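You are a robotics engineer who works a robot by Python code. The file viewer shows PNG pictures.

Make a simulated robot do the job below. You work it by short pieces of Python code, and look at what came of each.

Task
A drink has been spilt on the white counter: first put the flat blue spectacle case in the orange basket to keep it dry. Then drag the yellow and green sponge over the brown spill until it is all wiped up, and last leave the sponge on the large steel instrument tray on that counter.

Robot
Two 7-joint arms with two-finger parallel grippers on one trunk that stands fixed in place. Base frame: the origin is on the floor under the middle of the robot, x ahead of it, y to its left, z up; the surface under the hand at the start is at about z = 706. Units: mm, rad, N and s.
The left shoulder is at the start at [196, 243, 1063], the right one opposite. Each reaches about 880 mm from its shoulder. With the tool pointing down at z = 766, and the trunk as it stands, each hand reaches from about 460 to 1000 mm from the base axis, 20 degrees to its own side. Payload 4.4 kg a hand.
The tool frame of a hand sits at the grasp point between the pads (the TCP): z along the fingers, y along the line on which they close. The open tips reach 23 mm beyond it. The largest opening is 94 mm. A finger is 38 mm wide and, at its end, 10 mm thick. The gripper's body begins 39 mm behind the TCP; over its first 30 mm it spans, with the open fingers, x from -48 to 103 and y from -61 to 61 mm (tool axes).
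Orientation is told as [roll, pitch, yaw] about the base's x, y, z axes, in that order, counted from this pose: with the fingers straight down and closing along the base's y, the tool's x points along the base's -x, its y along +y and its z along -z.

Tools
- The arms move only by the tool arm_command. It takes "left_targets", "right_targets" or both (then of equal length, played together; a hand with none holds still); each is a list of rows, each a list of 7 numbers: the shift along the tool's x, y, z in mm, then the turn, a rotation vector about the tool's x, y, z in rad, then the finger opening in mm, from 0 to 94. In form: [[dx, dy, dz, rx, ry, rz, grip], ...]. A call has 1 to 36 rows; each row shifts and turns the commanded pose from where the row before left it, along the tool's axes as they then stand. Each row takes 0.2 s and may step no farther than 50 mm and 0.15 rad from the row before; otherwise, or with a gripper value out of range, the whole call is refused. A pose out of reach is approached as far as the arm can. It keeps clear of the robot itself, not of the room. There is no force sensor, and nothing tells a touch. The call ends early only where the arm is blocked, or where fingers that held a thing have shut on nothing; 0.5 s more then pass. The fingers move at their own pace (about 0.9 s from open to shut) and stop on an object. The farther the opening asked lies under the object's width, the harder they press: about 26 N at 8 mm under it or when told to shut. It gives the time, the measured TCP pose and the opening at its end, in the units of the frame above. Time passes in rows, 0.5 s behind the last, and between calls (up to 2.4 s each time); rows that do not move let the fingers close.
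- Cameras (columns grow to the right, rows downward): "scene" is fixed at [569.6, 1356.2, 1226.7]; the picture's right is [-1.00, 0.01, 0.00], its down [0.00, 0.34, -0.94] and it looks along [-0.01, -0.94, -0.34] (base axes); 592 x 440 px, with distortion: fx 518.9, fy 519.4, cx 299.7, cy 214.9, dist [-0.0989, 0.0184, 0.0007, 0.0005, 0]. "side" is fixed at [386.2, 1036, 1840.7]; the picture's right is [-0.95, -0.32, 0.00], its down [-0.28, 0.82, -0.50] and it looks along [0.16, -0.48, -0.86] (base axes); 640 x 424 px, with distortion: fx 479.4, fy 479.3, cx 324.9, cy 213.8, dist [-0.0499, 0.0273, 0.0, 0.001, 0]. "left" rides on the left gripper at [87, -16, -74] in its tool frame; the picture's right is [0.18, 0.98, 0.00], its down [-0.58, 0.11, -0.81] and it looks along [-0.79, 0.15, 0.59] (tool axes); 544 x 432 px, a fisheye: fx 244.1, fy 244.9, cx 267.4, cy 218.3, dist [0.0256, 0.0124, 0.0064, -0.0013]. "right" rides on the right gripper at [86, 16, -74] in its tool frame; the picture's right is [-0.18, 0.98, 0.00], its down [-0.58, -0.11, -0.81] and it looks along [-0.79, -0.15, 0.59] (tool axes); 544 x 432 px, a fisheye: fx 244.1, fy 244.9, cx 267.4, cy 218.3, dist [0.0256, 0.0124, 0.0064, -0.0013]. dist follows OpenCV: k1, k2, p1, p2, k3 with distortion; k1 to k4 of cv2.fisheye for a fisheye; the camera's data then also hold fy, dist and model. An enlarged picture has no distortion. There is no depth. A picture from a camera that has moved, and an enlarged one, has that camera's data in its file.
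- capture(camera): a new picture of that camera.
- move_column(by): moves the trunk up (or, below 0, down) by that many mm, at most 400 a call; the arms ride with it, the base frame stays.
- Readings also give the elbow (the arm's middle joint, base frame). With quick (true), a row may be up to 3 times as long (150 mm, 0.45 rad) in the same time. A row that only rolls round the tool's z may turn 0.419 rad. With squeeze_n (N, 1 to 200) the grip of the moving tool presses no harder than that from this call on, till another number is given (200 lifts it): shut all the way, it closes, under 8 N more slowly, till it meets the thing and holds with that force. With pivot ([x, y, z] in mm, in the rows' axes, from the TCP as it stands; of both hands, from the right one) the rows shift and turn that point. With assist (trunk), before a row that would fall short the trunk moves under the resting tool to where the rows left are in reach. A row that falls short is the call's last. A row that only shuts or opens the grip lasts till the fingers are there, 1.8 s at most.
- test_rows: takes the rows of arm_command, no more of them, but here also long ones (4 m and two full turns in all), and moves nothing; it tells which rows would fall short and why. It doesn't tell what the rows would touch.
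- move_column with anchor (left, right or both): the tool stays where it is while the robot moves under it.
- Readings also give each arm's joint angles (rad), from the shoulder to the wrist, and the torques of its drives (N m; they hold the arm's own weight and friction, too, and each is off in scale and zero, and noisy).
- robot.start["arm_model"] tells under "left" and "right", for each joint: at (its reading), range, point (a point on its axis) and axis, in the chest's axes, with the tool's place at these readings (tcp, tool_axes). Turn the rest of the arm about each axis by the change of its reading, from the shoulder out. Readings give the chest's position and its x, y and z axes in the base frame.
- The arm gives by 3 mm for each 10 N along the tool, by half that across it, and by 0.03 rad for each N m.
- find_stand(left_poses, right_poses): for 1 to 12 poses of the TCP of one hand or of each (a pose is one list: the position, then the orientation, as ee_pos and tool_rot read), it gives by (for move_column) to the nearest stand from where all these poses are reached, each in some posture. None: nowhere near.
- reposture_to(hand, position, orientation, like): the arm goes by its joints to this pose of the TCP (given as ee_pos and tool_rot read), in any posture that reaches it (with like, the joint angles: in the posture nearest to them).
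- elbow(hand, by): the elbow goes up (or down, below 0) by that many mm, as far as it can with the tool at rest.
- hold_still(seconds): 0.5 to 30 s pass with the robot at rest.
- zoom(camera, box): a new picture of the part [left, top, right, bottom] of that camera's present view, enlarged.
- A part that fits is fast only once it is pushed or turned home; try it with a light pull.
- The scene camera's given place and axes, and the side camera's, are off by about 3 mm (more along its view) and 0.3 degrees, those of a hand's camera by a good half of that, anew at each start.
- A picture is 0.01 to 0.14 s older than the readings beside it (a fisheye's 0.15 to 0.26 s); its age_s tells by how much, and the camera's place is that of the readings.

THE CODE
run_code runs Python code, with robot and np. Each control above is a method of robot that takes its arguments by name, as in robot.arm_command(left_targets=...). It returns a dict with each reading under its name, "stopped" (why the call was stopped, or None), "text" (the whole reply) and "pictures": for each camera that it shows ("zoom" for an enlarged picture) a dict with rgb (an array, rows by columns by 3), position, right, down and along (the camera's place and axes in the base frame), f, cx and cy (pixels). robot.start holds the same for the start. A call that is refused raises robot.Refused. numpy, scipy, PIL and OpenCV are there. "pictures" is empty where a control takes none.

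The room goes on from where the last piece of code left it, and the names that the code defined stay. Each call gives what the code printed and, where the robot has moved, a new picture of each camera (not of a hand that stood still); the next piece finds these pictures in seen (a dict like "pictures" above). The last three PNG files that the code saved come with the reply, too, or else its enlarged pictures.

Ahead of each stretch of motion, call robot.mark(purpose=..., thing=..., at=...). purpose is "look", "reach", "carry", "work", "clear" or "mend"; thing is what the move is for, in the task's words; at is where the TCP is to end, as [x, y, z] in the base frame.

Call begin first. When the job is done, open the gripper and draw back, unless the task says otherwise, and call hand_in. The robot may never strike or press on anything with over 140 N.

Request:
begin()

```text
The code runs in /workdir/runs/start0.
t: 0.0
left_ee_pos: [425.3, 481.5, 1145.6]
left_tool_rot: [0.0, 0.0, 0.0]
left_grip_width: 94.3
left_joint angles: [-0.775, 1.477, 2.023, 2.108, 2.096, -2.011, 0.504]
left_joint torques: [-1.71, 0.91, 6.3, -3.56, 0.1, -0.02, 0.03]
left_elbow: [144.1, 608.7, 1144.8]
right_ee_pos: [675.8, -501.1, 1216.8]
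right_tool_rot: [0.001, 0.001, 0.001]
right_grip_width: 94.3
right_joint angles: [2.723, 0.396, 1.525, 1.37, 1.126, 1.894, 1.834]
right_joint torques: [21.4, 1.03, -9.4, -2.36, -0.22, 0.06, -0.04]
right_elbow: [565.4, -196.4, 1254.4]
trunk travel left (down, up): [-71.0, 318.0]
chest position: [188.9, 0.5, 1060.6]
chest axes: [[0.7918, 0.0, -0.6108], [0.0, 1.0, 0.0], [0.6108, 0.0, 0.7918]]
at 0 s; pictures: scene, right, left, side
```

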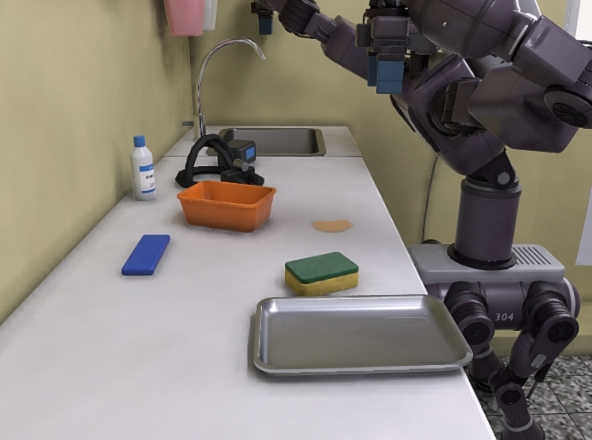

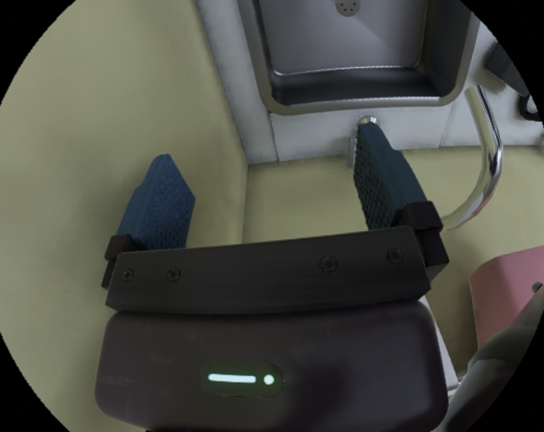

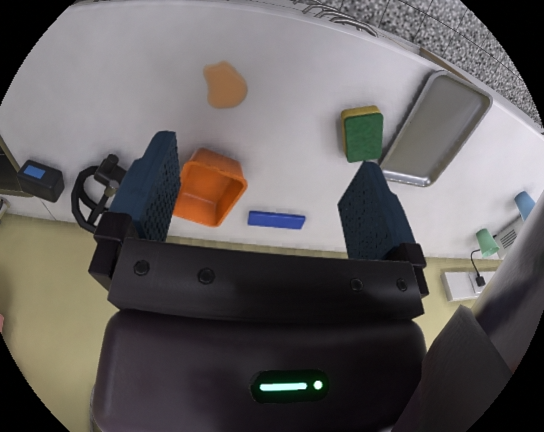

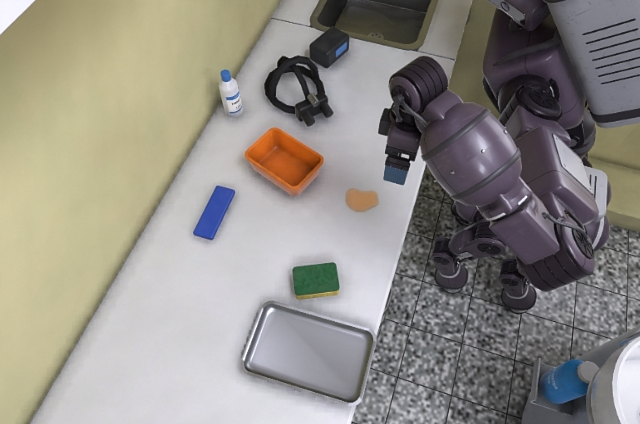

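```python
import json
print(robot.start.keys())
for k,v in robot.start['pictures'].items():
    print(k,{kk:(vv if kk!='rgb' else vv.shape) for kk,vv in v.items()})
print(robot.start['arm_model'])
from PIL import Image
def sv(p,n): Image.fromarray(p['rgb']).save(n)
Z={}
def zm(cam,box,n):
    r=robot.zoom(camera=cam,box=box); p=r['pictures']['zoom']; Z[n]=p; sv(p,n+'.png'); print(n,{kk:(vv if kk!='rgb' else vv.shape) for kk,vv in p.items()}); return p
zm('side',[170,110,340,250],'a')
zm('scene',[105,160,290,300],'b')
zm('side',[270,170,410,310],'c')
```

```text
dict_keys(['stopped', 'text', 't', 'left_ee_pos', 'left_tool_rot', 'left_grip_width', 'left_joint angles', 'left_joint torques', 'left_elbow', 'right_ee_pos', 'right_tool_rot', 'right_grip_width', 'right_joint angles', 'right_joint torques', 'right_elbow', 'trunk travel left (down, up)', 'chest position', 'chest axes', 'pictures', 'arm_model'])
scene {'position': array([ 569.6, 1356.2, 1226.7]), 'right': array([-1.    ,  0.0064,  0.    ]), 'down': array([ 0.0022,  0.3416, -0.9398]), 'along': array([-0.006 , -0.9398, -0.3416]), 'f': 518.9, 'cx': 299.7, 'cy': 214.9, 'fy': 519.4, 'dist': array([-0.0989,  0.0184,  0.0007,  0.0005,  0.    ]), 'model': 'radial', 'age_s': 0.063, 'rgb': (440, 592, 3)}
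right {'position': array([ 588.4, -485.1, 1292.4]), 'right': array([1.837e-01, 9.830e-01, 5.000e-04]), 'down': array([ 0.5815, -0.1091,  0.8062]), 'along': array([ 0.7926, -0.1478, -0.5916]), 'f': 244.1, 'cx': 267.4, 'cy': 218.3, 'fy': 244.9, 'dist': array([ 0.0256,  0.0124,  0.0064, -0.0013]), 'model': 'fisheye', 'age_s': 0.235, 'rgb': (432, 544, 3)}
left {'position': array([ 339. ,  464. , 1219.6]), 'right': array([-1.835e-01,  9.830e-01, -2.000e-04]), 'down': array([0.5818, 0.1088, 0.8059]), 'along': array([ 0.7924,  0.1478, -0.5919]), 'f': 244.1, 'cx': 267.4, 'cy': 218.3, 'fy': 244.9, 'dist': array([ 0.0256,  0.0124,  0.0064, -0.0013]), 'model': 'fisheye', 'age_s': 0.196, 'rgb': (432, 544, 3)}
side {'position': array([ 386.2, 1036. , 1840.7]), 'right': array([-0.9472, -0.3207,  0.    ]), 'down': array([-0.2773,  0.819 , -0.5023]), 'along': array([ 0.1611, -0.4758, -0.8647]), 'f': 479.4, 'cx': 324.9, 'cy': 213.8, 'fy': 479.3, 'dist': array([-0.0499,  0.0273,  0.    ,  0.001 ,  0.    ]), 'model': 'radial', 'age_s': 0.081, 'rgb': (424, 640, 3)}
{'left': {'at': [-0.77405, 1.47602, 2.02371, 2.10871, 2.09631, -2.0101, 0.50492], 'range': [[-1.15192, 2.96706], [-0.40143, 2.56563], [-2.56563, 2.56563], [0.03491, 2.51327], [-2.86234, 2.86234], [-2.00713, 2.00713], [-3.00197, 3.00197]], 'point': [[20.0, 170.8, 0.0], [4.7, 242.9, 5.9], [-25.5, 351.1, 7.1], [-87.5, 605.6, 40.2], [-49.8, 584.4, 146.8], [36.5, 481.5, 339.6], [70.1, 481.5, 296.1]], 'axis': [[0.0, -0.9553, -0.2955], [0.7151, 0.2066, -0.6678], [0.2689, -0.9631, -0.01], [0.9253, 0.2612, -0.2749], [-0.3674, 0.4379, -0.8205], [-0.3829, -0.8752, -0.2957], [-0.6109, -0.0002, 0.7917]], 'slides': [False, False, False, False, False, False, False], 'tcp': [135.5, 481.5, 211.4], 'tool_axes': [[-0.7917, 0.0001, -0.6109], [-0.0001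, 1.0, 0.0002], [0.6109, 0.0002, -0.7917]]}, 'right': {'at': [2.72306, 0.39549, 1.52489, 1.37061, 1.12521, 1.89403, 1.83347], 'range': [[-1.15192, 2.96706], [-0.40143, 2.56563], [-2.56563, 2.56563], [0.03491, 2.51327], [-2.86234, 2.86234], [-2.00713, 2.00713], [-3.00197, 3.00197]], 'point': [[20.0, -170.8, 0.0], [28.9, -232.4, 39.9], [74.3, -212.5, 140.7], [177.8, -196.7, 383.1], [191.0, -286.3, 454.0], [191.3, -501.4, 548.6], [224.9, -501.4, 505.0]], 'axis': [[0.0, -0.9553, 0.2955], [0.9137, -0.1201, -0.3882], [0.4045, 0.1777, 0.8971], [0.911, -0.1648, -0.3781], [0.0014, -0.9155, 0.4024], [0.7648, 0.2603, 0.5894], [0.6105, -0.0002, -0.7921]], 'slides': [False, False, False, False, False, False, False], 'tcp': [290.2, -501.4, 420.2], 'tool_axes': [[-0.792, -0.0005, -0.6105], [-0.0003, 1.0, -0.0005], [0.6105, -0.0002, -0.7921]]}}
a {'position': array([ 386.2, 1036. , 1840.7]), 'right': array([-0.9472, -0.3207,  0.    ]), 'down': array([-0.2773,  0.819 , -0.5023]), 'along': array([ 0.1611, -0.4758, -0.8647]), 'f': 1435.6, 'cx': 531.1, 'cy': 313.2, 'age_s': 0.081, 'rgb': (422, 640, 3)}
b {'position': array([ 569.6, 1356.2, 1226.7]), 'right': array([-1.    ,  0.0064,  0.    ]), 'down': array([ 0.0022,  0.3416, -0.9398]), 'along': array([-0.006 , -0.9398, -0.3416]), 'f': 1620.5, 'cx': 620.3, 'cy': 174.1, 'age_s': 0.063, 'rgb': (444, 592, 3)}
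c {'position': array([ 386.2, 1036. , 1840.7]), 'right': array([-0.9472, -0.3207,  0.    ]), 'down': array([-0.2773,  0.819 , -0.5023]), 'along': array([ 0.1611, -0.4758, -0.8647]), 'f': 1442.4, 'cx': 274.5, 'cy': 131.8, 'age_s': 0.081, 'rgb': (422, 640, 3)}
at 0 s; pictures: a.png, b.png, c.png
```

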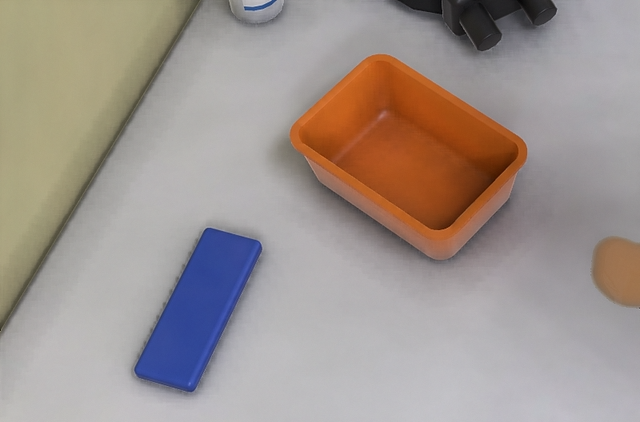

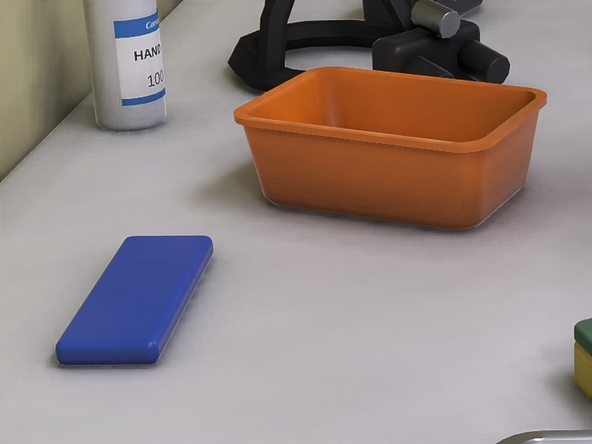

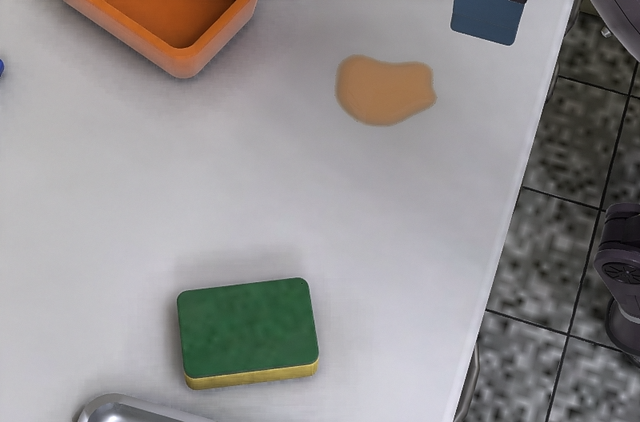

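```python
zm('scene',[270,205,380,305],'d')
zm('side',[225,285,395,415],'e')
zm('scene',[240,280,490,390],'f')
```

```text
d {'position': array([ 569.6, 1356.2, 1226.7]), 'right': array([-1.    ,  0.0064,  0.    ]), 'down': array([ 0.0022,  0.3416, -0.9398]), 'along': array([-0.006 , -0.9398, -0.3416]), 'f': 2295.5, 'cx': 183.4, 'cy': 43.8, 'age_s': 0.063, 'rgb': (444, 592, 3)}
e {'position': array([ 386.2, 1036. , 1840.7]), 'right': array([-0.9472, -0.3207,  0.    ]), 'down': array([-0.2773,  0.819 , -0.5023]), 'along': array([ 0.1611, -0.4758, -0.8647]), 'f': 1533.4, 'cx': 368.5, 'cy': -228.1, 'age_s': 0.081, 'rgb': (422, 640, 3)}
f {'position': array([ 569.6, 1356.2, 1226.7]), 'right': array([-1.    ,  0.0064,  0.    ]), 'down': array([ 0.0022,  0.3416, -0.9398]), 'along': array([-0.006 , -0.9398, -0.3416]), 'f': 1203.1, 'cx': 140.1, 'cy': -61.3, 'age_s': 0.063, 'rgb': (444, 592, 3)}
at 0 s; pictures: d.png, e.png, f.png
```

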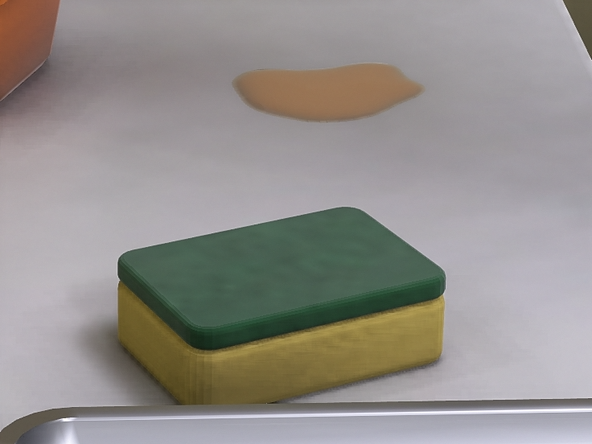

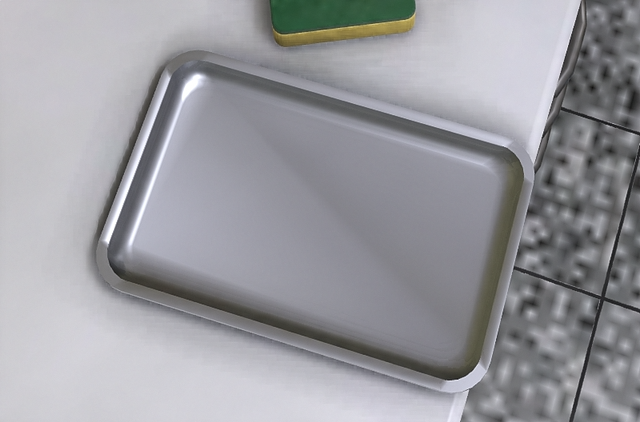

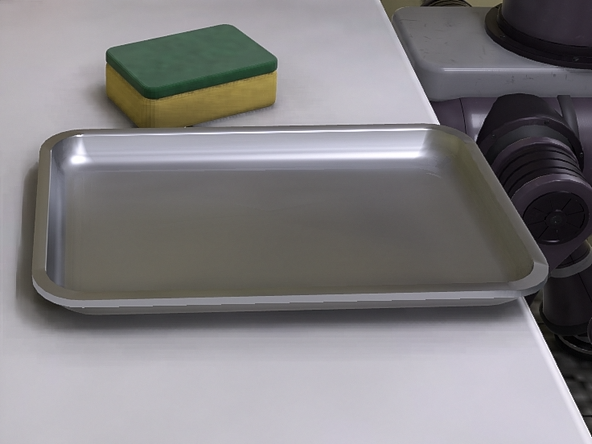

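```python
zm('scene',[100,218,195,290],'g')
zm('side',[165,175,265,250],'h')
zm('left',[160,130,330,260],'i')
```

```text
g {'position': array([ 569.6, 1356.2, 1226.7]), 'right': array([-1.    ,  0.0064,  0.    ]), 'down': array([ 0.0022,  0.3416, -0.9398]), 'along': array([-0.006 , -0.9398, -0.3416]), 'f': 3133.5, 'cx': 1227.2, 'cy': -17.8, 'age_s': 0.063, 'rgb': (444, 592, 3)}
h {'position': array([ 386.2, 1036. , 1840.7]), 'right': array([-0.9472, -0.3207,  0.    ]), 'down': array([-0.2773,  0.819 , -0.5023]), 'along': array([ 0.1611, -0.4758, -0.8647]), 'f': 2684.0, 'cx': 938.3, 'cy': 218.3, 'age_s': 0.081, 'rgb': (422, 640, 3)}
i {'position': array([ 339. ,  464. , 1219.6]), 'right': array([-1.835e-01,  9.830e-01, -2.000e-04]), 'down': array([0.5818, 0.1088, 0.8059]), 'along': array([ 0.7924,  0.1478, -0.5919]), 'f': 714.2, 'cx': 348.7, 'cy': 349.6, 'age_s': 0.196, 'rgb': (544, 544, 3)}
at 0 s; pictures: g.png, h.png, i.png
```

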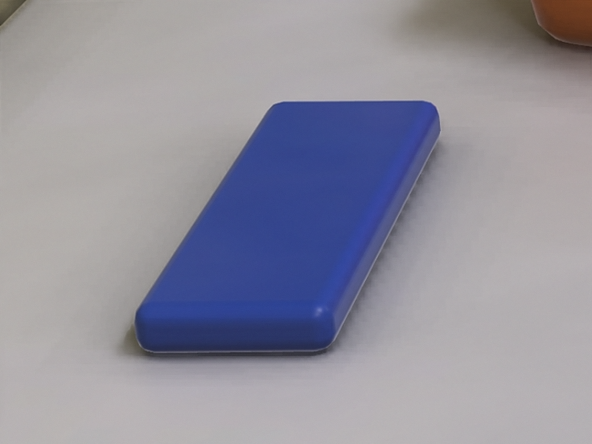

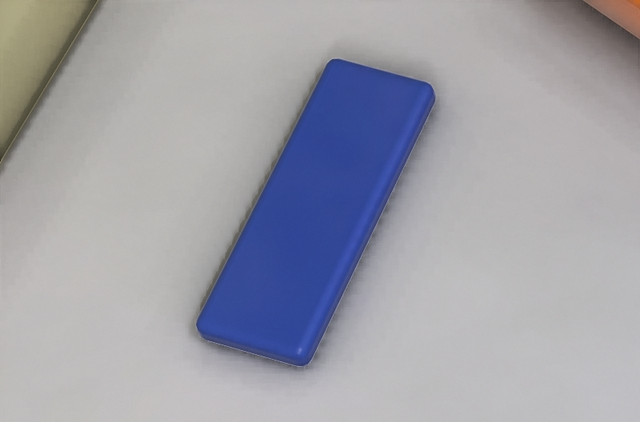

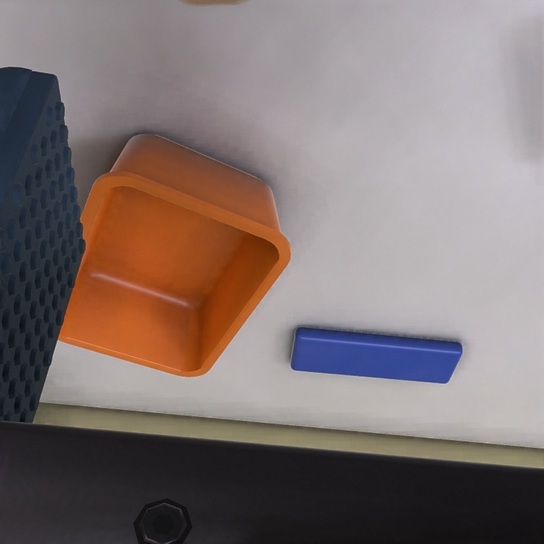

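```python
import cv2
def ray(p,u,v):
    if 'dist' in p and p.get('dist') is not None:
        K=np.array([[p['f'],0,p['cx']],[0,p['fy'],p['cy']],[0,0,1]])
        pt=np.array([[[u,v]]],float)
        if p['model']=='fisheye': n=cv2.fisheye.undistortPoints(pt,K,np.array(p['dist'],float))[0,0]
        else: n=cv2.undistortPoints(pt,K,np.array(p['dist'],float))[0,0]
    else: n=[(u-p['cx'])/p['f'],(v-p['cy'])/p['f']]
    d=n[0]*p['right']+n[1]*p['down']+p['along']
    return np.array(p['position'],float),d/np.linalg.norm(d)
def onz(p,u,v,z):
    o,d=ray(p,u,v); return o+d*(z-o[2])/d[2]
def tri(*obs):
    A=np.zeros((3,3));b=np.zeros(3);R=[]
    for p,u,v in obs:
        o,d=ray(p,u,v);M=np.eye(3)-np.outer(d,d);A+=M;b+=M@o;R.append((M,o))
    x=np.linalg.solve(A,b)
    return x.round(1),[round(float(np.linalg.norm(M@(x-o))),1) for M,o in R]
def proj(p,X):
    X=np.atleast_2d(np.array(X,float)); Rm=np.array([p['right'],p['down'],p['along']]); c=(X-p['position'])@Rm.T
    if 'dist' in p and p.get('dist') is not None:
        K=np.array([[p['f'],0,p['cx']],[0,p['fy'],p['cy']],[0,0,1]])
        if p['model']=='fisheye': return cv2.fisheye.projectPoints(c[:,None,:],np.zeros(3),np.zeros(3),K,np.array(p['dist'],float))[0][:,0]
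        return cv2.projectPoints(c[:,None,:],np.zeros(3),np.zeros(3),K,np.array(p['dist'],float))[0][:,0]
    return np.c_[c[:,0]/c[:,2]*p['f']+p['cx'],c[:,1]/c[:,2]*p['f']+p['cy']]
np.set_printoptions(suppress=True,precision=3,linewidth=160)
g,h,i=Z['g'],Z['h'],Z['i']
print('case top corners')
print(tri((g,275,102),(h,329,58),(i,292,371)))
print(tri((g,433,102),(h,434,85),(i,297,334)))
print(tri((g,328,312),(h,306,358),(i,462,350)))
print(tri((g,138,312),(h,196,329),(i,447,383)))
print('case bottom near', onz(g,140,351,706),onz(g,328,351,706))
a,b=Z['a'],Z['b']
print('basket rim')
print(tri((a,291,136),(b,235,113),(i,195,376)))
print(tri((a,440,240),(b,475,148),(i,288,240)))
print(tri((a,526,148),(b,546,94),(i,103,174)))
print(tri((a,380,55),(b,322,68)))
c,d=Z['c'],Z['d']
print('sponge top')
print(tri((c,180,293),(d,121,254)))
print(tri((c,306,280),(d,350,208)))
print(tri((c,317,360),(d,443,276)))
print(tri((c,187,376),(d,198,329)))
print('spill')
print(tri((c,437,97),(d,424,89)))
for uv in [(336,90),(352,56),(390,63),(428,64),(437,97),(410,115),(383,126),(350,115)]: print(onz(c,*uv,706))
for uv in [(234,82),(250,70),(320,69),(380,63),(424,89),(325,121)]: print(onz(d,*uv,706))
e,f=Z['e'],Z['f']
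print('tray')
print(tri((e,178,55),(f,52,135)))
print(tri((e,527,150),(f,463,128)))
print(tri((e,475,386),(f,540,283)))
print(tri((e,102,280),(f,42,291)))
```

```text
case top corners
(array([839.9, 510.4, 878.1]), [4.7, 3.9, 3.6])
(array([793. , 507.9, 875.9]), [6.3, 3.5, 4.5])
(array([788.7, 644.3, 875.1]), [5.4, 4.0, 3.7])
(array([836.2, 646.4, 876.2]), [5.2, 4.5, 3.8])
case bottom near [962.498 317.8   706.   ] [893.415 318.242 706.   ]
basket rim
(array([791.1, 434.7, 925.7]), [4.1, 5.7, 3.9])
(array([644.4, 486.2, 921. ]), [4.2, 5.6, 4.4])
(array([609. , 384.6, 923.6]), [4.0, 3.5, 3.2])
(array([754. , 343.6, 931.5]), [2.8, 2.8])
sponge top
(array([584.1, 664.9, 900.9]), [1.8, 1.8])
(array([504.1, 625.8, 899.5]), [3.0, 3.0])
(array([478. , 680.8, 899.9]), [2.9, 2.9])
(array([558.5, 721.4, 901.7]), [2.6, 2.6])
spill
(array([457.6, 428.9, 868.1]), [1.8, 1.8])
[558.045 351.013 706.   ]
[555.097 310.392 706.   ]
[519.113 306.458 706.   ]
[485.133 296.128 706.   ]
[467.49  328.375 706.   ]
[485.75  354.974 706.   ]
[505.848 374.109 706.   ]
[537.806 372.599 706.   ]
[528.779  -5.129 706.   ]
[517.891 -26.685 706.   ]
[472.71  -28.225 706.   ]
[433.074 -39.038 706.   ]
[409.43    7.977 706.   ]
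[475.267  61.564 706.   ]
tray
(array([614.2, 752.6, 888.5]), [1.6, 1.6])
(array([380., 740., 886.]), [1.3, 1.3])
(array([375.1, 881.4, 880.4]), [3.3, 3.3])
(array([606.7, 898.3, 889.2]), [4.6, 4.6])
at 0 s; pictures: none, as the robot has not moved
```

```python
zm('left',[185,45,270,125],'j')
zm('left',[325,90,405,175],'k')
zm('left',[235,185,315,255],'l')
```

```text
j {'position': array([ 339. ,  464. , 1219.6]), 'right': array([-0.183,  0.983, -0.   ]), 'down': array([0.582, 0.109, 0.806]), 'along': array([ 0.792,  0.148, -0.592]), 'f': 1149.1, 'cx': 503.4, 'cy': 1001.8, 'age_s': 0.196, 'rgb': (544, 544, 3)}
k {'position': array([ 339. ,  464. , 1219.6]), 'right': array([-0.183,  0.983, -0.   ]), 'down': array([0.582, 0.109, 0.806]), 'along': array([ 0.792,  0.148, -0.592]), 'f': 1185.8, 'cx': -280.3, 'cy': 759.1, 'age_s': 0.196, 'rgb': (544, 544, 3)}
l {'position': array([ 339. ,  464. , 1219.6]), 'right': array([-0.183,  0.983, -0.   ]), 'down': array([0.582, 0.109, 0.806]), 'along': array([ 0.792,  0.148, -0.592]), 'f': 1632.1, 'cx': 219.4, 'cy': 260.3, 'age_s': 0.196, 'rgb': (544, 544, 3)}
at 0 s; pictures: j.png, k.png, l.png
```

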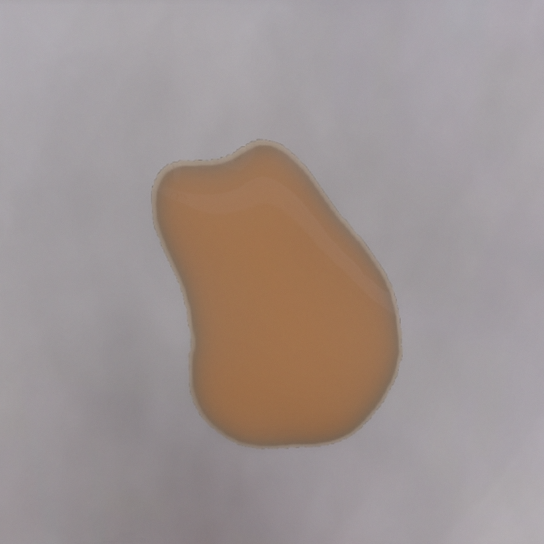

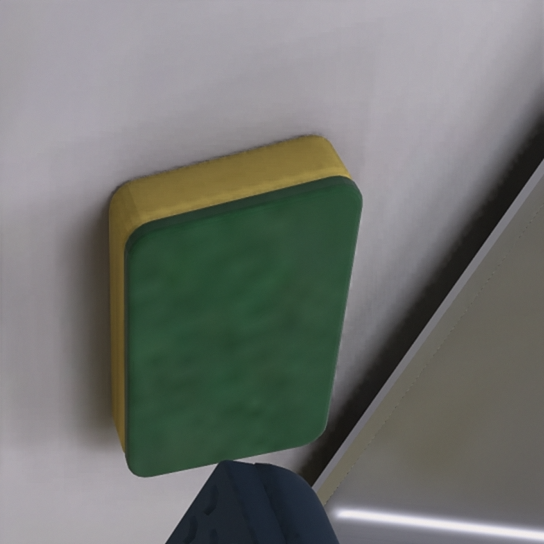

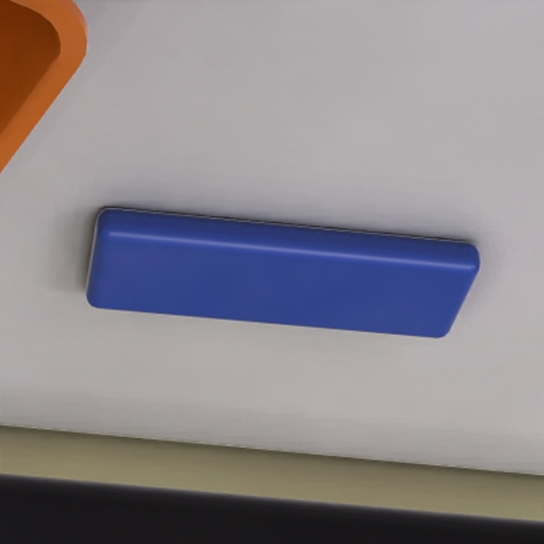

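```python
from scipy.spatial.transform import Rotation as Rot
from scipy.optimize import least_squares
def mask(p,kind,seed):
    hsv=cv2.cvtColor(p['rgb'],cv2.COLOR_RGB2HSV).astype(int);H,S,V=hsv[...,0],hsv[...,1],hsv[...,2]
    if kind=='blue': m=(H>100)&(H<130)&(S>85)&(V>35)
    if kind=='spill': m=(H>5)&(H<25)&(S>45)
    if kind=='sponge': m=(H>15)&(H<90)&(S>85)&(V>20)
    if kind=='green': m=(H>45)&(H<90)&(S>70)&(V>15)
    m=cv2.morphologyEx(m.astype(np.uint8),cv2.MORPH_OPEN,np.ones((3,3),np.uint8))
    n,lab=cv2.connectedComponents(m); m=(lab==lab[seed[1],seed[0]]).astype(np.uint8)
    cs,_=cv2.findContours(m,cv2.RETR_EXTERNAL,cv2.CHAIN_APPROX_NONE)
    return max(cs,key=len)[:,0].astype(float)
obs={'case':[('scene','g',mask(Z['g'],'blue',(280,220))),('side','h',mask(Z['h'],'blue',(310,220))),('left','l',mask(Z['l'],'blue',(280,280)))],
'spill':[('scene','d',mask(Z['d'],'spill',(320,90))),('side','c',mask(Z['c'],'spill',(385,90))),('left','j',mask(Z['j'],'spill',(280,300)))],
'green':[('scene','d',mask(Z['d'],'green',(280,270))),('side','c',mask(Z['c'],'green',(250,330))),('left','k',mask(Z['k'],'green',(240,330)))]}
ims=[]
for k,L in obs.items():
    row=[]
    for cam,n,ct in L:
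        im=Z[n]['rgb'].copy(); cv2.polylines(im,[ct.astype(np.int32)],True,(255,0,0),1); row.append(cv2.resize(im,(440,340)))
    ims.append(np.hstack(row))
Image.fromarray(np.vstack(ims)).save('m.png')
def adj(p,q):
    R=Rot.from_rotvec(q[3:]).as_matrix(); r=dict(p); r['position']=p['position']+q[:3]
    for k in('right','down','along'): r[k]=R@p[k]
    return r
ang=np.linspace(0,2*np.pi,48,endpoint=False); D=np.c_[np.cos(ang),np.sin(ang)]
sph=np.array([[np.cos(a)*np.cos(e),np.sin(a)*np.cos(e),np.sin(e)] for a in np.linspace(0,2*np.pi,24,endpoint=False) for e in np.linspace(-np.pi/2,np.pi/2,13)])
def rbox(x,y,yaw,L,W,z0,z1,r,rz):
    P=[]
    for sx in(-1,1):
        for sy in(-1,1):
            for zz in(z0+rz,z1-rz): P.append(sph*[r,r,rz]+[sx*(L/2-r),sy*(W/2-r),zz])
    return np.vstack(P)@Rot.from_euler('z',yaw).as_matrix().T+[x,y,0]
def res(v):
    q={'scene':v[0:6],'side':v[6:12],'left':v[12:18]}; zc=v[18]; out=[]
    for k,s in(('scene',1),('side',1),('left',.7)): out+=list(q[k][:3]/(2.5*s))+list(q[k][3:]/(0.004*s))
    cs=v[19:26]; P=rbox(cs[0],cs[1],cs[2],cs[3],cs[4],zc,zc+cs[5],cs[6],cs[6])
    for cam,n,ct in obs['case']:
        p=adj(Z[n],q[cam]); out+=list(((proj(p,P)@D.T).max(0)-(ct@D.T).max(0)-.5)/3)
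    sp=v[26:34]; P=rbox(sp[0],sp[1],sp[2],sp[3],sp[4],zc+sp[5]-sp[7],zc+sp[5],sp[6],1.5)
    for cam,n,ct in obs['green']:
        p=adj(Z[n],q[cam]); out+=list(((proj(p,P)@D.T).max(0)-(ct@D.T).max(0)-.5)/3)
    S=[]
    for cam,n,ct in obs['spill']:
        p=adj(Z[n],q[cam]); dd=((ct[:,0]-p['cx'])/p['f'])[:,None]*p['right']+((ct[:,1]-p['cy'])/p['f'])[:,None]*p['down']+p['along']
        X=p['position']+dd*((zc+.5-p['position'][2])/dd[:,2])[:,None]; S.append((X[:,:2]@D.T).max(0))
    S=np.array(S); out+=list(((S-S.mean(0))/1.5).ravel())
    return np.array(out)
v0=np.r_[np.zeros(18),866,814,577,1.6,140,50,15,4,531,673,.45,95,65,33,8,8]
sol=least_squares(res,v0,x_scale='jac');v=sol.x
sd=np.sqrt(np.diag(np.linalg.inv(sol.jac.T@sol.jac)))
print(sol.cost);print(v[:18].reshape(3,6));print('zc',v[18],sd[18]);print('case',v[19:26],sd[19:26]);print('sponge',v[26:],sd[26:])
Q={'scene':v[0:6],'side':v[6:12],'left':v[12:18]}
```

```text
29452.711991980876
[[ -1.043 -39.639 -26.937  -0.006  -0.022   0.003]
 [  8.252   9.701  12.124   0.004   0.     -0.011]
 [ -5.731 -11.117  70.667   0.062   0.058  -0.006]]
zc 865.5521027391302 2.452471897307732
case [811.119 591.685   1.598 149.245  46.85   41.188  20.594] [2.034 1.84  0.003 0.899 0.745 0.732 0.871]
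sponge [537.491 701.192   0.066 128.479  -4.269 115.952  -2.134 131.817] [1.519 1.543 0.004 3.719 0.877 0.802 0.994 0.846]
at 0 s; pictures: m.png
```

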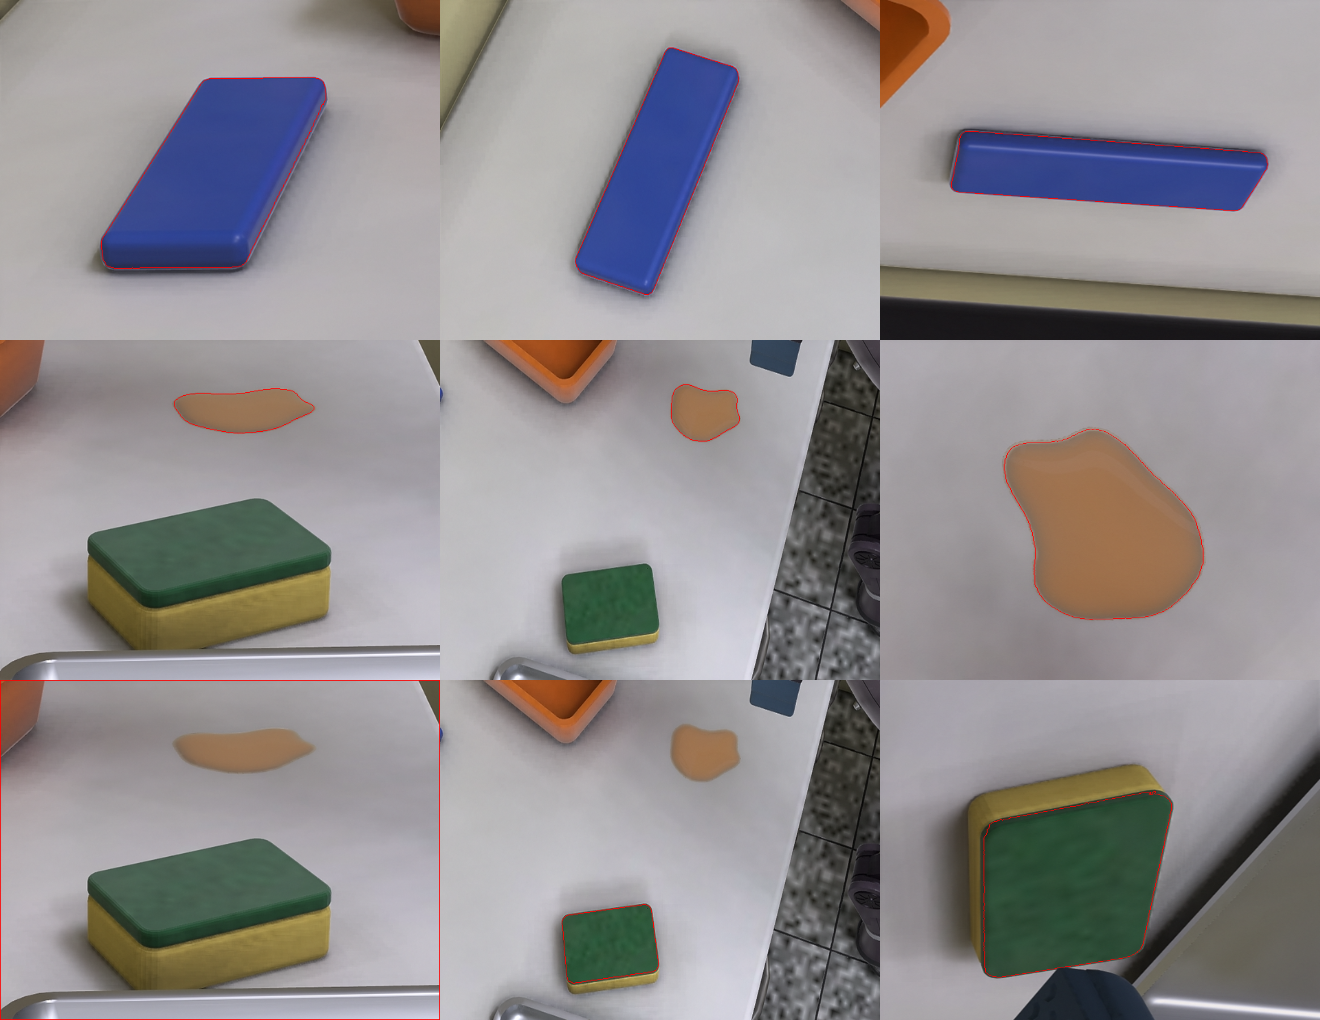

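```python
def gmask(p,seed):
    r=p['rgb'].astype(int); m=((r[...,1]-r[...,0])>9)&((r[...,1]-r[...,2])>3)
    m=cv2.morphologyEx(m.astype(np.uint8),cv2.MORPH_OPEN,np.ones((3,3),np.uint8))
    n,lab=cv2.connectedComponents(m); m=(lab==lab[seed[1],seed[0]]).astype(np.uint8)
    cs,_=cv2.findContours(m,cv2.RETR_EXTERNAL,cv2.CHAIN_APPROX_NONE)
    return max(cs,key=len)[:,0].astype(float)
obs['green']=[('scene','d',gmask(Z['d'],(280,270))),('side','c',gmask(Z['c'],(250,330))),('left','k',gmask(Z['k'],(240,330)))]
row=[]
for cam,n,ct in obs['green']:
    im=Z[n]['rgb'].copy(); cv2.polylines(im,[ct.astype(np.int32)],True,(255,0,0),1); row.append(cv2.resize(im,(440,340)))
Image.fromarray(np.hstack(row)).save('m.png')
sol=least_squares(res,v0,x_scale='jac');v=sol.x
sd=np.sqrt(np.diag(np.linalg.inv(sol.jac.T@sol.jac)))
print(sol.cost);print(v[:18].reshape(3,6));print('zc',v[18],sd[18]);print('case',v[19:26],sd[19:26]);print('sponge',v[26:],sd[26:])
Q={'scene':v[0:6],'side':v[6:12],'left':v[12:18]}
A=lambda n,cam: adj(Z[n],Q[cam])
a,b,i=A('a','side'),A('b','scene'),A('i','left')
print('basket rim')
print(tri((a,291,136),(b,235,113),(i,195,376)))
print(tri((a,440,240),(b,475,148),(i,288,240)))
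print(tri((a,526,148),(b,546,94),(i,103,174)))
print(tri((a,380,55),(b,322,68)))
e,f=A('e','side'),A('f','scene')
print('tray')
print(tri((e,178,55),(f,52,135)))
print(tri((e,527,150),(f,463,128)))
print(tri((e,475,386),(f,540,283)))
print(tri((e,102,280),(f,42,291)))
def ortho(p,z,x0,x1,y0,y1,s=1.0,grid=50):
    # up = +x, left = +y
    xs=np.arange(x1,x0,-1/s); ys=np.arange(y1,y0,-1/s); XX,YY=np.meshgrid(xs,ys,indexing='ij')
    uv=proj(p,np.c_[XX.ravel(),YY.ravel(),np.full(XX.size,z)]).astype(np.float32)
    im=cv2.remap(p['rgb'],uv[:,0].reshape(XX.shape),uv[:,1].reshape(XX.shape),cv2.INTER_LINEAR)
    if grid:
        for x in np.arange(np.ceil(x0/grid)*grid,x1,grid):
            r=int((x1-x)*s); im[min(r,im.shape[0]-1),::3]=(255,0,0); cv2.putText(im,str(int(x)),(0,r),0,.4,(255,0,0))
        for y in np.arange(np.ceil(y0/grid)*grid,y1,grid):
            r=int((y1-y)*s); im[::3,min(r,im.shape[1]-1)]=(255,0,0); cv2.putText(im,str(int(y)),(r,12),0,.4,(255,0,0))
    return im
Image.fromarray(ortho(adj(robot.start['pictures']['side'],Q['side']),v[18],300,1000,-50,1000,1.)).save('o1.png')
Image.fromarray(ortho(a,925,570,830,300,530,3.,grid=20)).save('o2.png')
```

```text
6.271594560857617
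[[ 0.415  0.368 -1.365  0.004  0.007  0.001]
 [ 0.501 -0.661 -0.114 -0.003  0.001  0.001]
 [-0.449  0.143  0.725  0.001 -0.002 -0.   ]]
zc 861.9104639349637 2.4030280073022126
case [816.121 576.234   1.599 139.557  49.214  13.73    4.581] [2.121 1.898 0.003 0.886 0.775 0.795 0.887]
sponge [531.437 666.324   0.454  94.377  64.117  32.517   7.537   8.906] [1.567 1.593 0.006 0.833 0.711 0.588 1.141 0.571]
basket rim
(array([792.7, 433. , 922.5]), [0.8, 0.8, 0.4])
(array([645.3, 484.8, 918.3]), [1.0, 1.6, 1.7])
(array([610.2, 382.2, 920.1]), [1.3, 1.1, 0.5])
(array([757.4, 332. , 921.3]), [0.8, 0.8])
tray
(array([614.8, 747.2, 880.8]), [0.0, 0.0])
(array([378.5, 735.4, 880.7]), [3.2, 3.2])
(array([373.4, 877.9, 875.4]), [1.4, 1.4])
(array([607. , 894.2, 881.8]), [3.1, 3.1])
at 0 s; pictures: m.png, o1.png, o2.png
```

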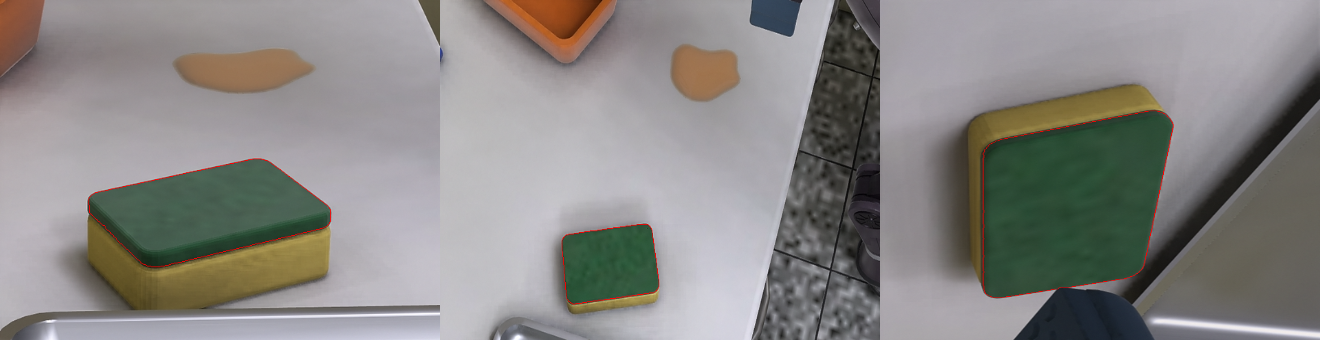

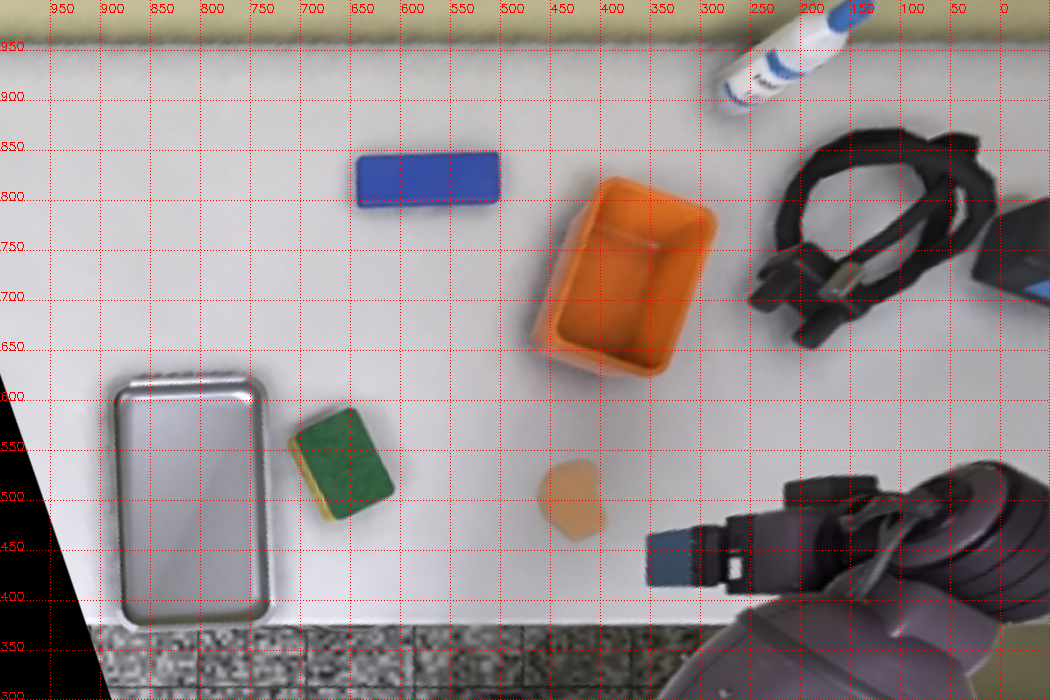

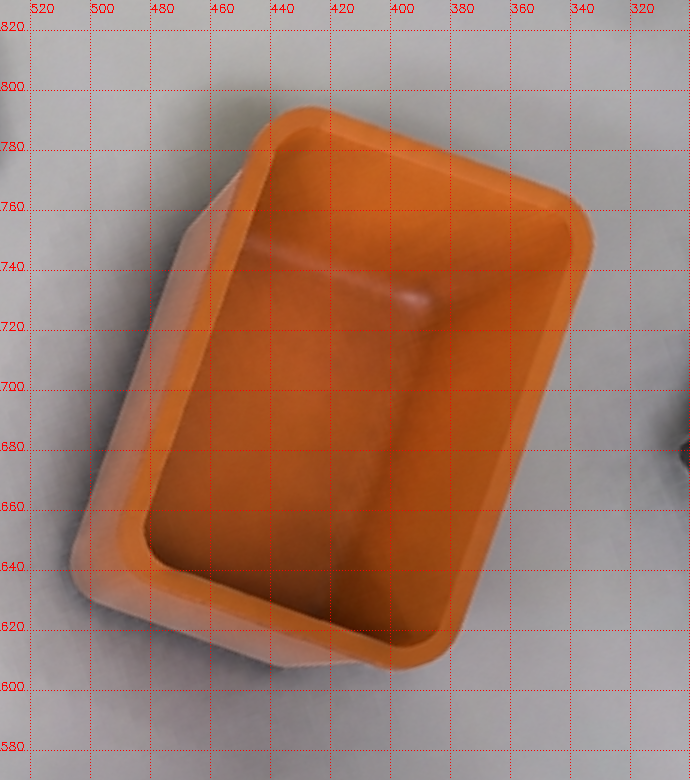

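```python
zm('side',[235,120,335,200],'ba')
zm('scene',[168,165,285,245],'bb')
zm('left',[160,138,260,235],'bc')
```

```text
ba {'position': array([ 386.2, 1036. , 1840.7]), 'right': array([-0.947, -0.321,  0.   ]), 'down': array([-0.277,  0.819, -0.502]), 'along': array([ 0.161, -0.476, -0.865]), 'f': 2519.7, 'cx': 530.7, 'cy': 495.0, 'age_s': 0.081, 'rgb': (422, 640, 3)}
bb {'position': array([ 569.6, 1356.2, 1226.7]), 'right': array([-1.   ,  0.006,  0.   ]), 'down': array([ 0.002,  0.342, -0.94 ]), 'along': array([-0.006, -0.94 , -0.342]), 'f': 2601.7, 'cx': 665.5, 'cy': 272.2, 'age_s': 0.063, 'rgb': (444, 592, 3)}
bc {'position': array([ 339. ,  464. , 1219.6]), 'right': array([-0.183,  0.983, -0.   ]), 'down': array([0.582, 0.109, 0.806]), 'along': array([ 0.792,  0.148, -0.592]), 'f': 1196.4, 'cx': 580.1, 'cy': 444.3, 'age_s': 0.196, 'rgb': (544, 544, 3)}
at 0 s; pictures: ba.png, bb.png, bc.png
```

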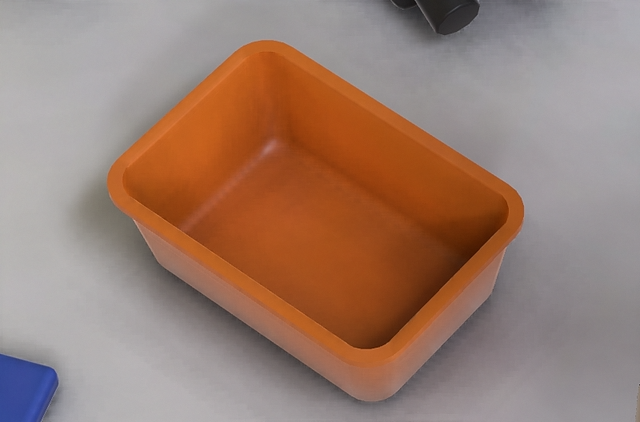

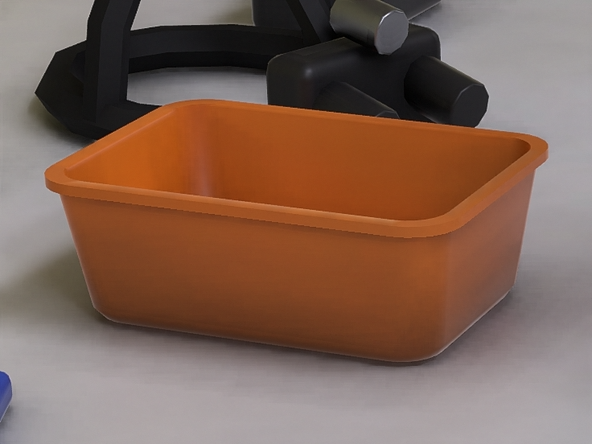

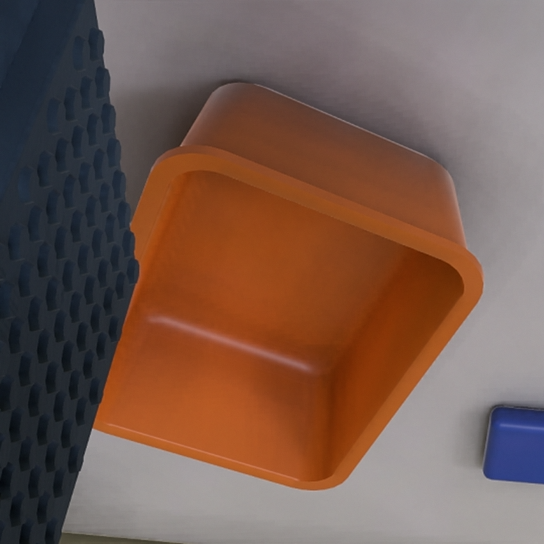

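```python
ZC=v[18]
def omask(p,seed):
    r=p['rgb'].astype(int); m=((r[...,0]-r[...,2])>38)&((r[...,0]-r[...,1])>24)
    m=cv2.morphologyEx(m.astype(np.uint8),cv2.MORPH_OPEN,np.ones((3,3),np.uint8))
    n,lab=cv2.connectedComponents(m); m=(lab==lab[seed[1],seed[0]]).astype(np.uint8)
    cs,_=cv2.findContours(m,cv2.RETR_EXTERNAL,cv2.CHAIN_APPROX_NONE)
    return max(cs,key=len)[:,0].astype(float)
def rr(x,y,yaw,L,W,r,z,n=10):
    P=[]
    for k,(sx,sy) in enumerate([(1,1),(-1,1),(-1,-1),(1,-1)]):
        for t in np.linspace(0,np.pi/2,n): P.append([sx*(L/2-r)+r*np.cos(t+k*np.pi/2),sy*(W/2-r)+r*np.sin(t+k*np.pi/2),z])
    return np.array(P)@Rot.from_euler('z',yaw).as_matrix().T+[x,y,0]
bo=[(A('ba','side'),omask(Z['ba'],(300,220))),(A('bb','scene'),omask(Z['bb'],(300,280))),(A('bc','left'),omask(Z['bc'],(280,280)))]
def bmodel(w):
    x,y,yaw,L,W,r,H,L2,W2,r2=w
    return [rr(x,y,yaw,L,W,r,ZC+H),rr(x,y,yaw,L,W,r,ZC+H-4),rr(x,y,yaw,L2,W2,r2,ZC+4),rr(x,y,yaw,L2-3,W2-3,r2-1.5,ZC+1),rr(x,y,yaw,L2-8,W2-8,r2-4,ZC)]
def bres(w):
    P=np.vstack(bmodel(w));out=[]
    for k,(p,ct) in enumerate(bo):
        e_=(proj(p,P)@D.T).max(0)-(ct@D.T).max(0)-.5
        if k==2: e_=e_[D[:,0]>-.2]
        out+=list(e_)
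    return np.array(out)
s2=least_squares(bres,[701,408,-.33,170,122,18,58,145,95,12]);w=s2.x;print(w,np.abs(s2.fun).max())
row=[]
for p,ct in bo:
    im=p['rgb'].copy()
    for P in bmodel(w)[0:3:2]: cv2.polylines(im,[proj(p,P).round().astype(np.int32)],True,(0,255,0),1)
    cv2.polylines(im,[proj(p,rr(w[0],w[1],w[2],w[3]-14,w[4]-14,w[5]-7,ZC+w[6])).round().astype(np.int32)],True,(0,255,255),1)
    cv2.polylines(im,[proj(p,rr(w[0],w[1],w[2],139.6,49.2,4.5,ZC+7)).round().astype(np.int32)],True,(0,0,255),1)
    row.append(cv2.copyMakeBorder(im,0,544-im.shape[0],0,0,0))
Image.fromarray(np.hstack(row)).save('m.png')
for yaw in (1.599,1.599-np.pi):
  for yb in (w[2],w[2]+np.pi):
    print(yaw,yb,robot.find_stand(left_poses=[[816,576,887,0,0,yaw],[816,576,980,0,0,yaw],[701,408,980,0,0,yb],[701,408,890,0,0,yb]])['text'])
print(robot.find_stand(left_poses=[[531,666,895,0,0,.454],[500,350,890,0,0,0],[500,500,890,0,0,0],[495,815,895,0,0,0]])['text'])
```

```text
[701.887 409.109  -0.339 168.418 118.288  18.671  60.734 140.037  90.98   13.461] 5.92137118122055
1.599 -0.33897938743745565 by: None
1.599 2.8026132661523375 by: None
-1.5425926535897931 -0.33897938743745565 by: None
-1.5425926535897931 2.8026132661523375 by: None
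by: 0.0
at 0 s; pictures: scene, side, m.png
```

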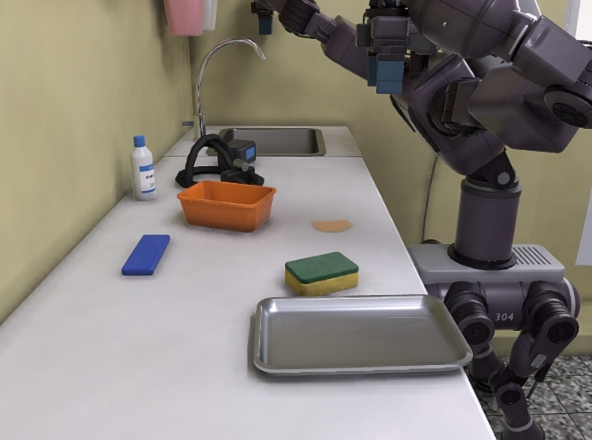

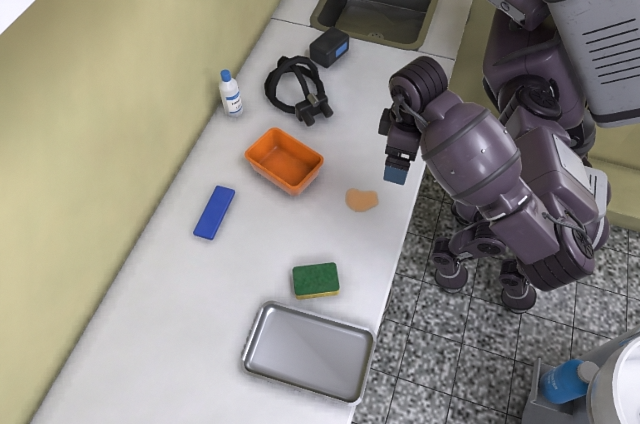

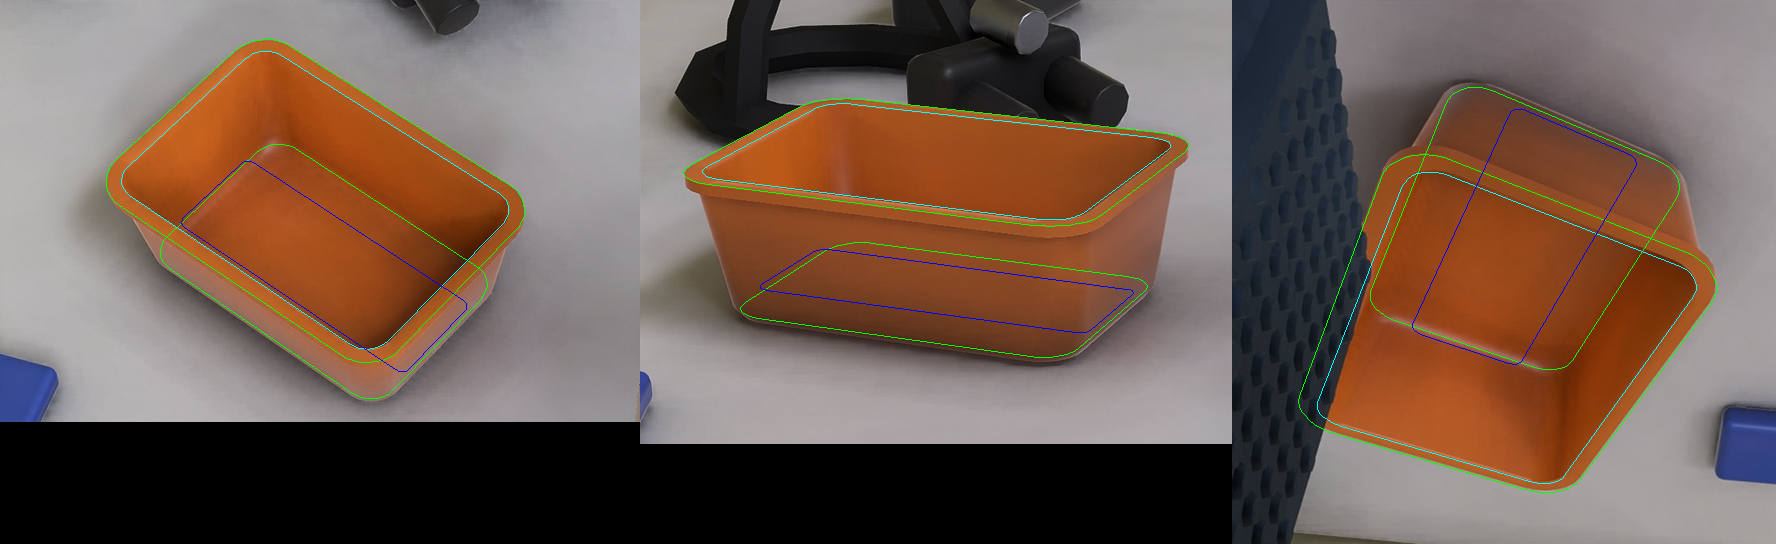

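```python
R0=np.diag([-1.,1,-1])
def Rof(rpy): return Rot.from_euler('xyz',rpy).as_matrix()@R0
def rpyof(R): return Rot.from_matrix(R@R0).as_euler('xyz')
def mkrows(p0,Rs0,poses):
    rows=[];p=np.array(p0,float);R=Rs0
    for q,Rq,gr in poses:
        rows.append([*map(float,R.T@(np.array(q)-p)),*map(float,Rot.from_matrix(R.T@Rq).as_rotvec()),float(gr)]);p=np.array(q,float);R=Rq
    return rows
S=robot.start
p0=np.array(S['left_ee_pos']);Rs=Rof(S['left_tool_rot'])
for yaw in (1.599,1.599-np.pi):
    for z in (887,940,980):
        print(yaw,z,robot.find_stand(left_poses=[[816,576,z,0,0,yaw]])['text'])
    r=robot.test_rows(left_targets=mkrows(p0,Rs,[([816,576,960],Rof([0,0,yaw]),75),([816,576,887],Rof([0,0,yaw]),75)]))
    print(r['text'])
for yaw in (-.339,-.339+np.pi):
    print(robot.find_stand(left_poses=[[702,409,892,0,0,yaw],[702,409,980,0,0,yaw]])['text'])
```

```text
1.599 887 by: None
1.599 940 by: None
1.599 980 by: None
every row is in reach
-1.5425926535897931 887 by: None
-1.5425926535897931 940 by: None
-1.5425926535897931 980 by: None
every row is in reach
by: 0.0
by: 0.0
at 0 s; pictures: scene, side
```

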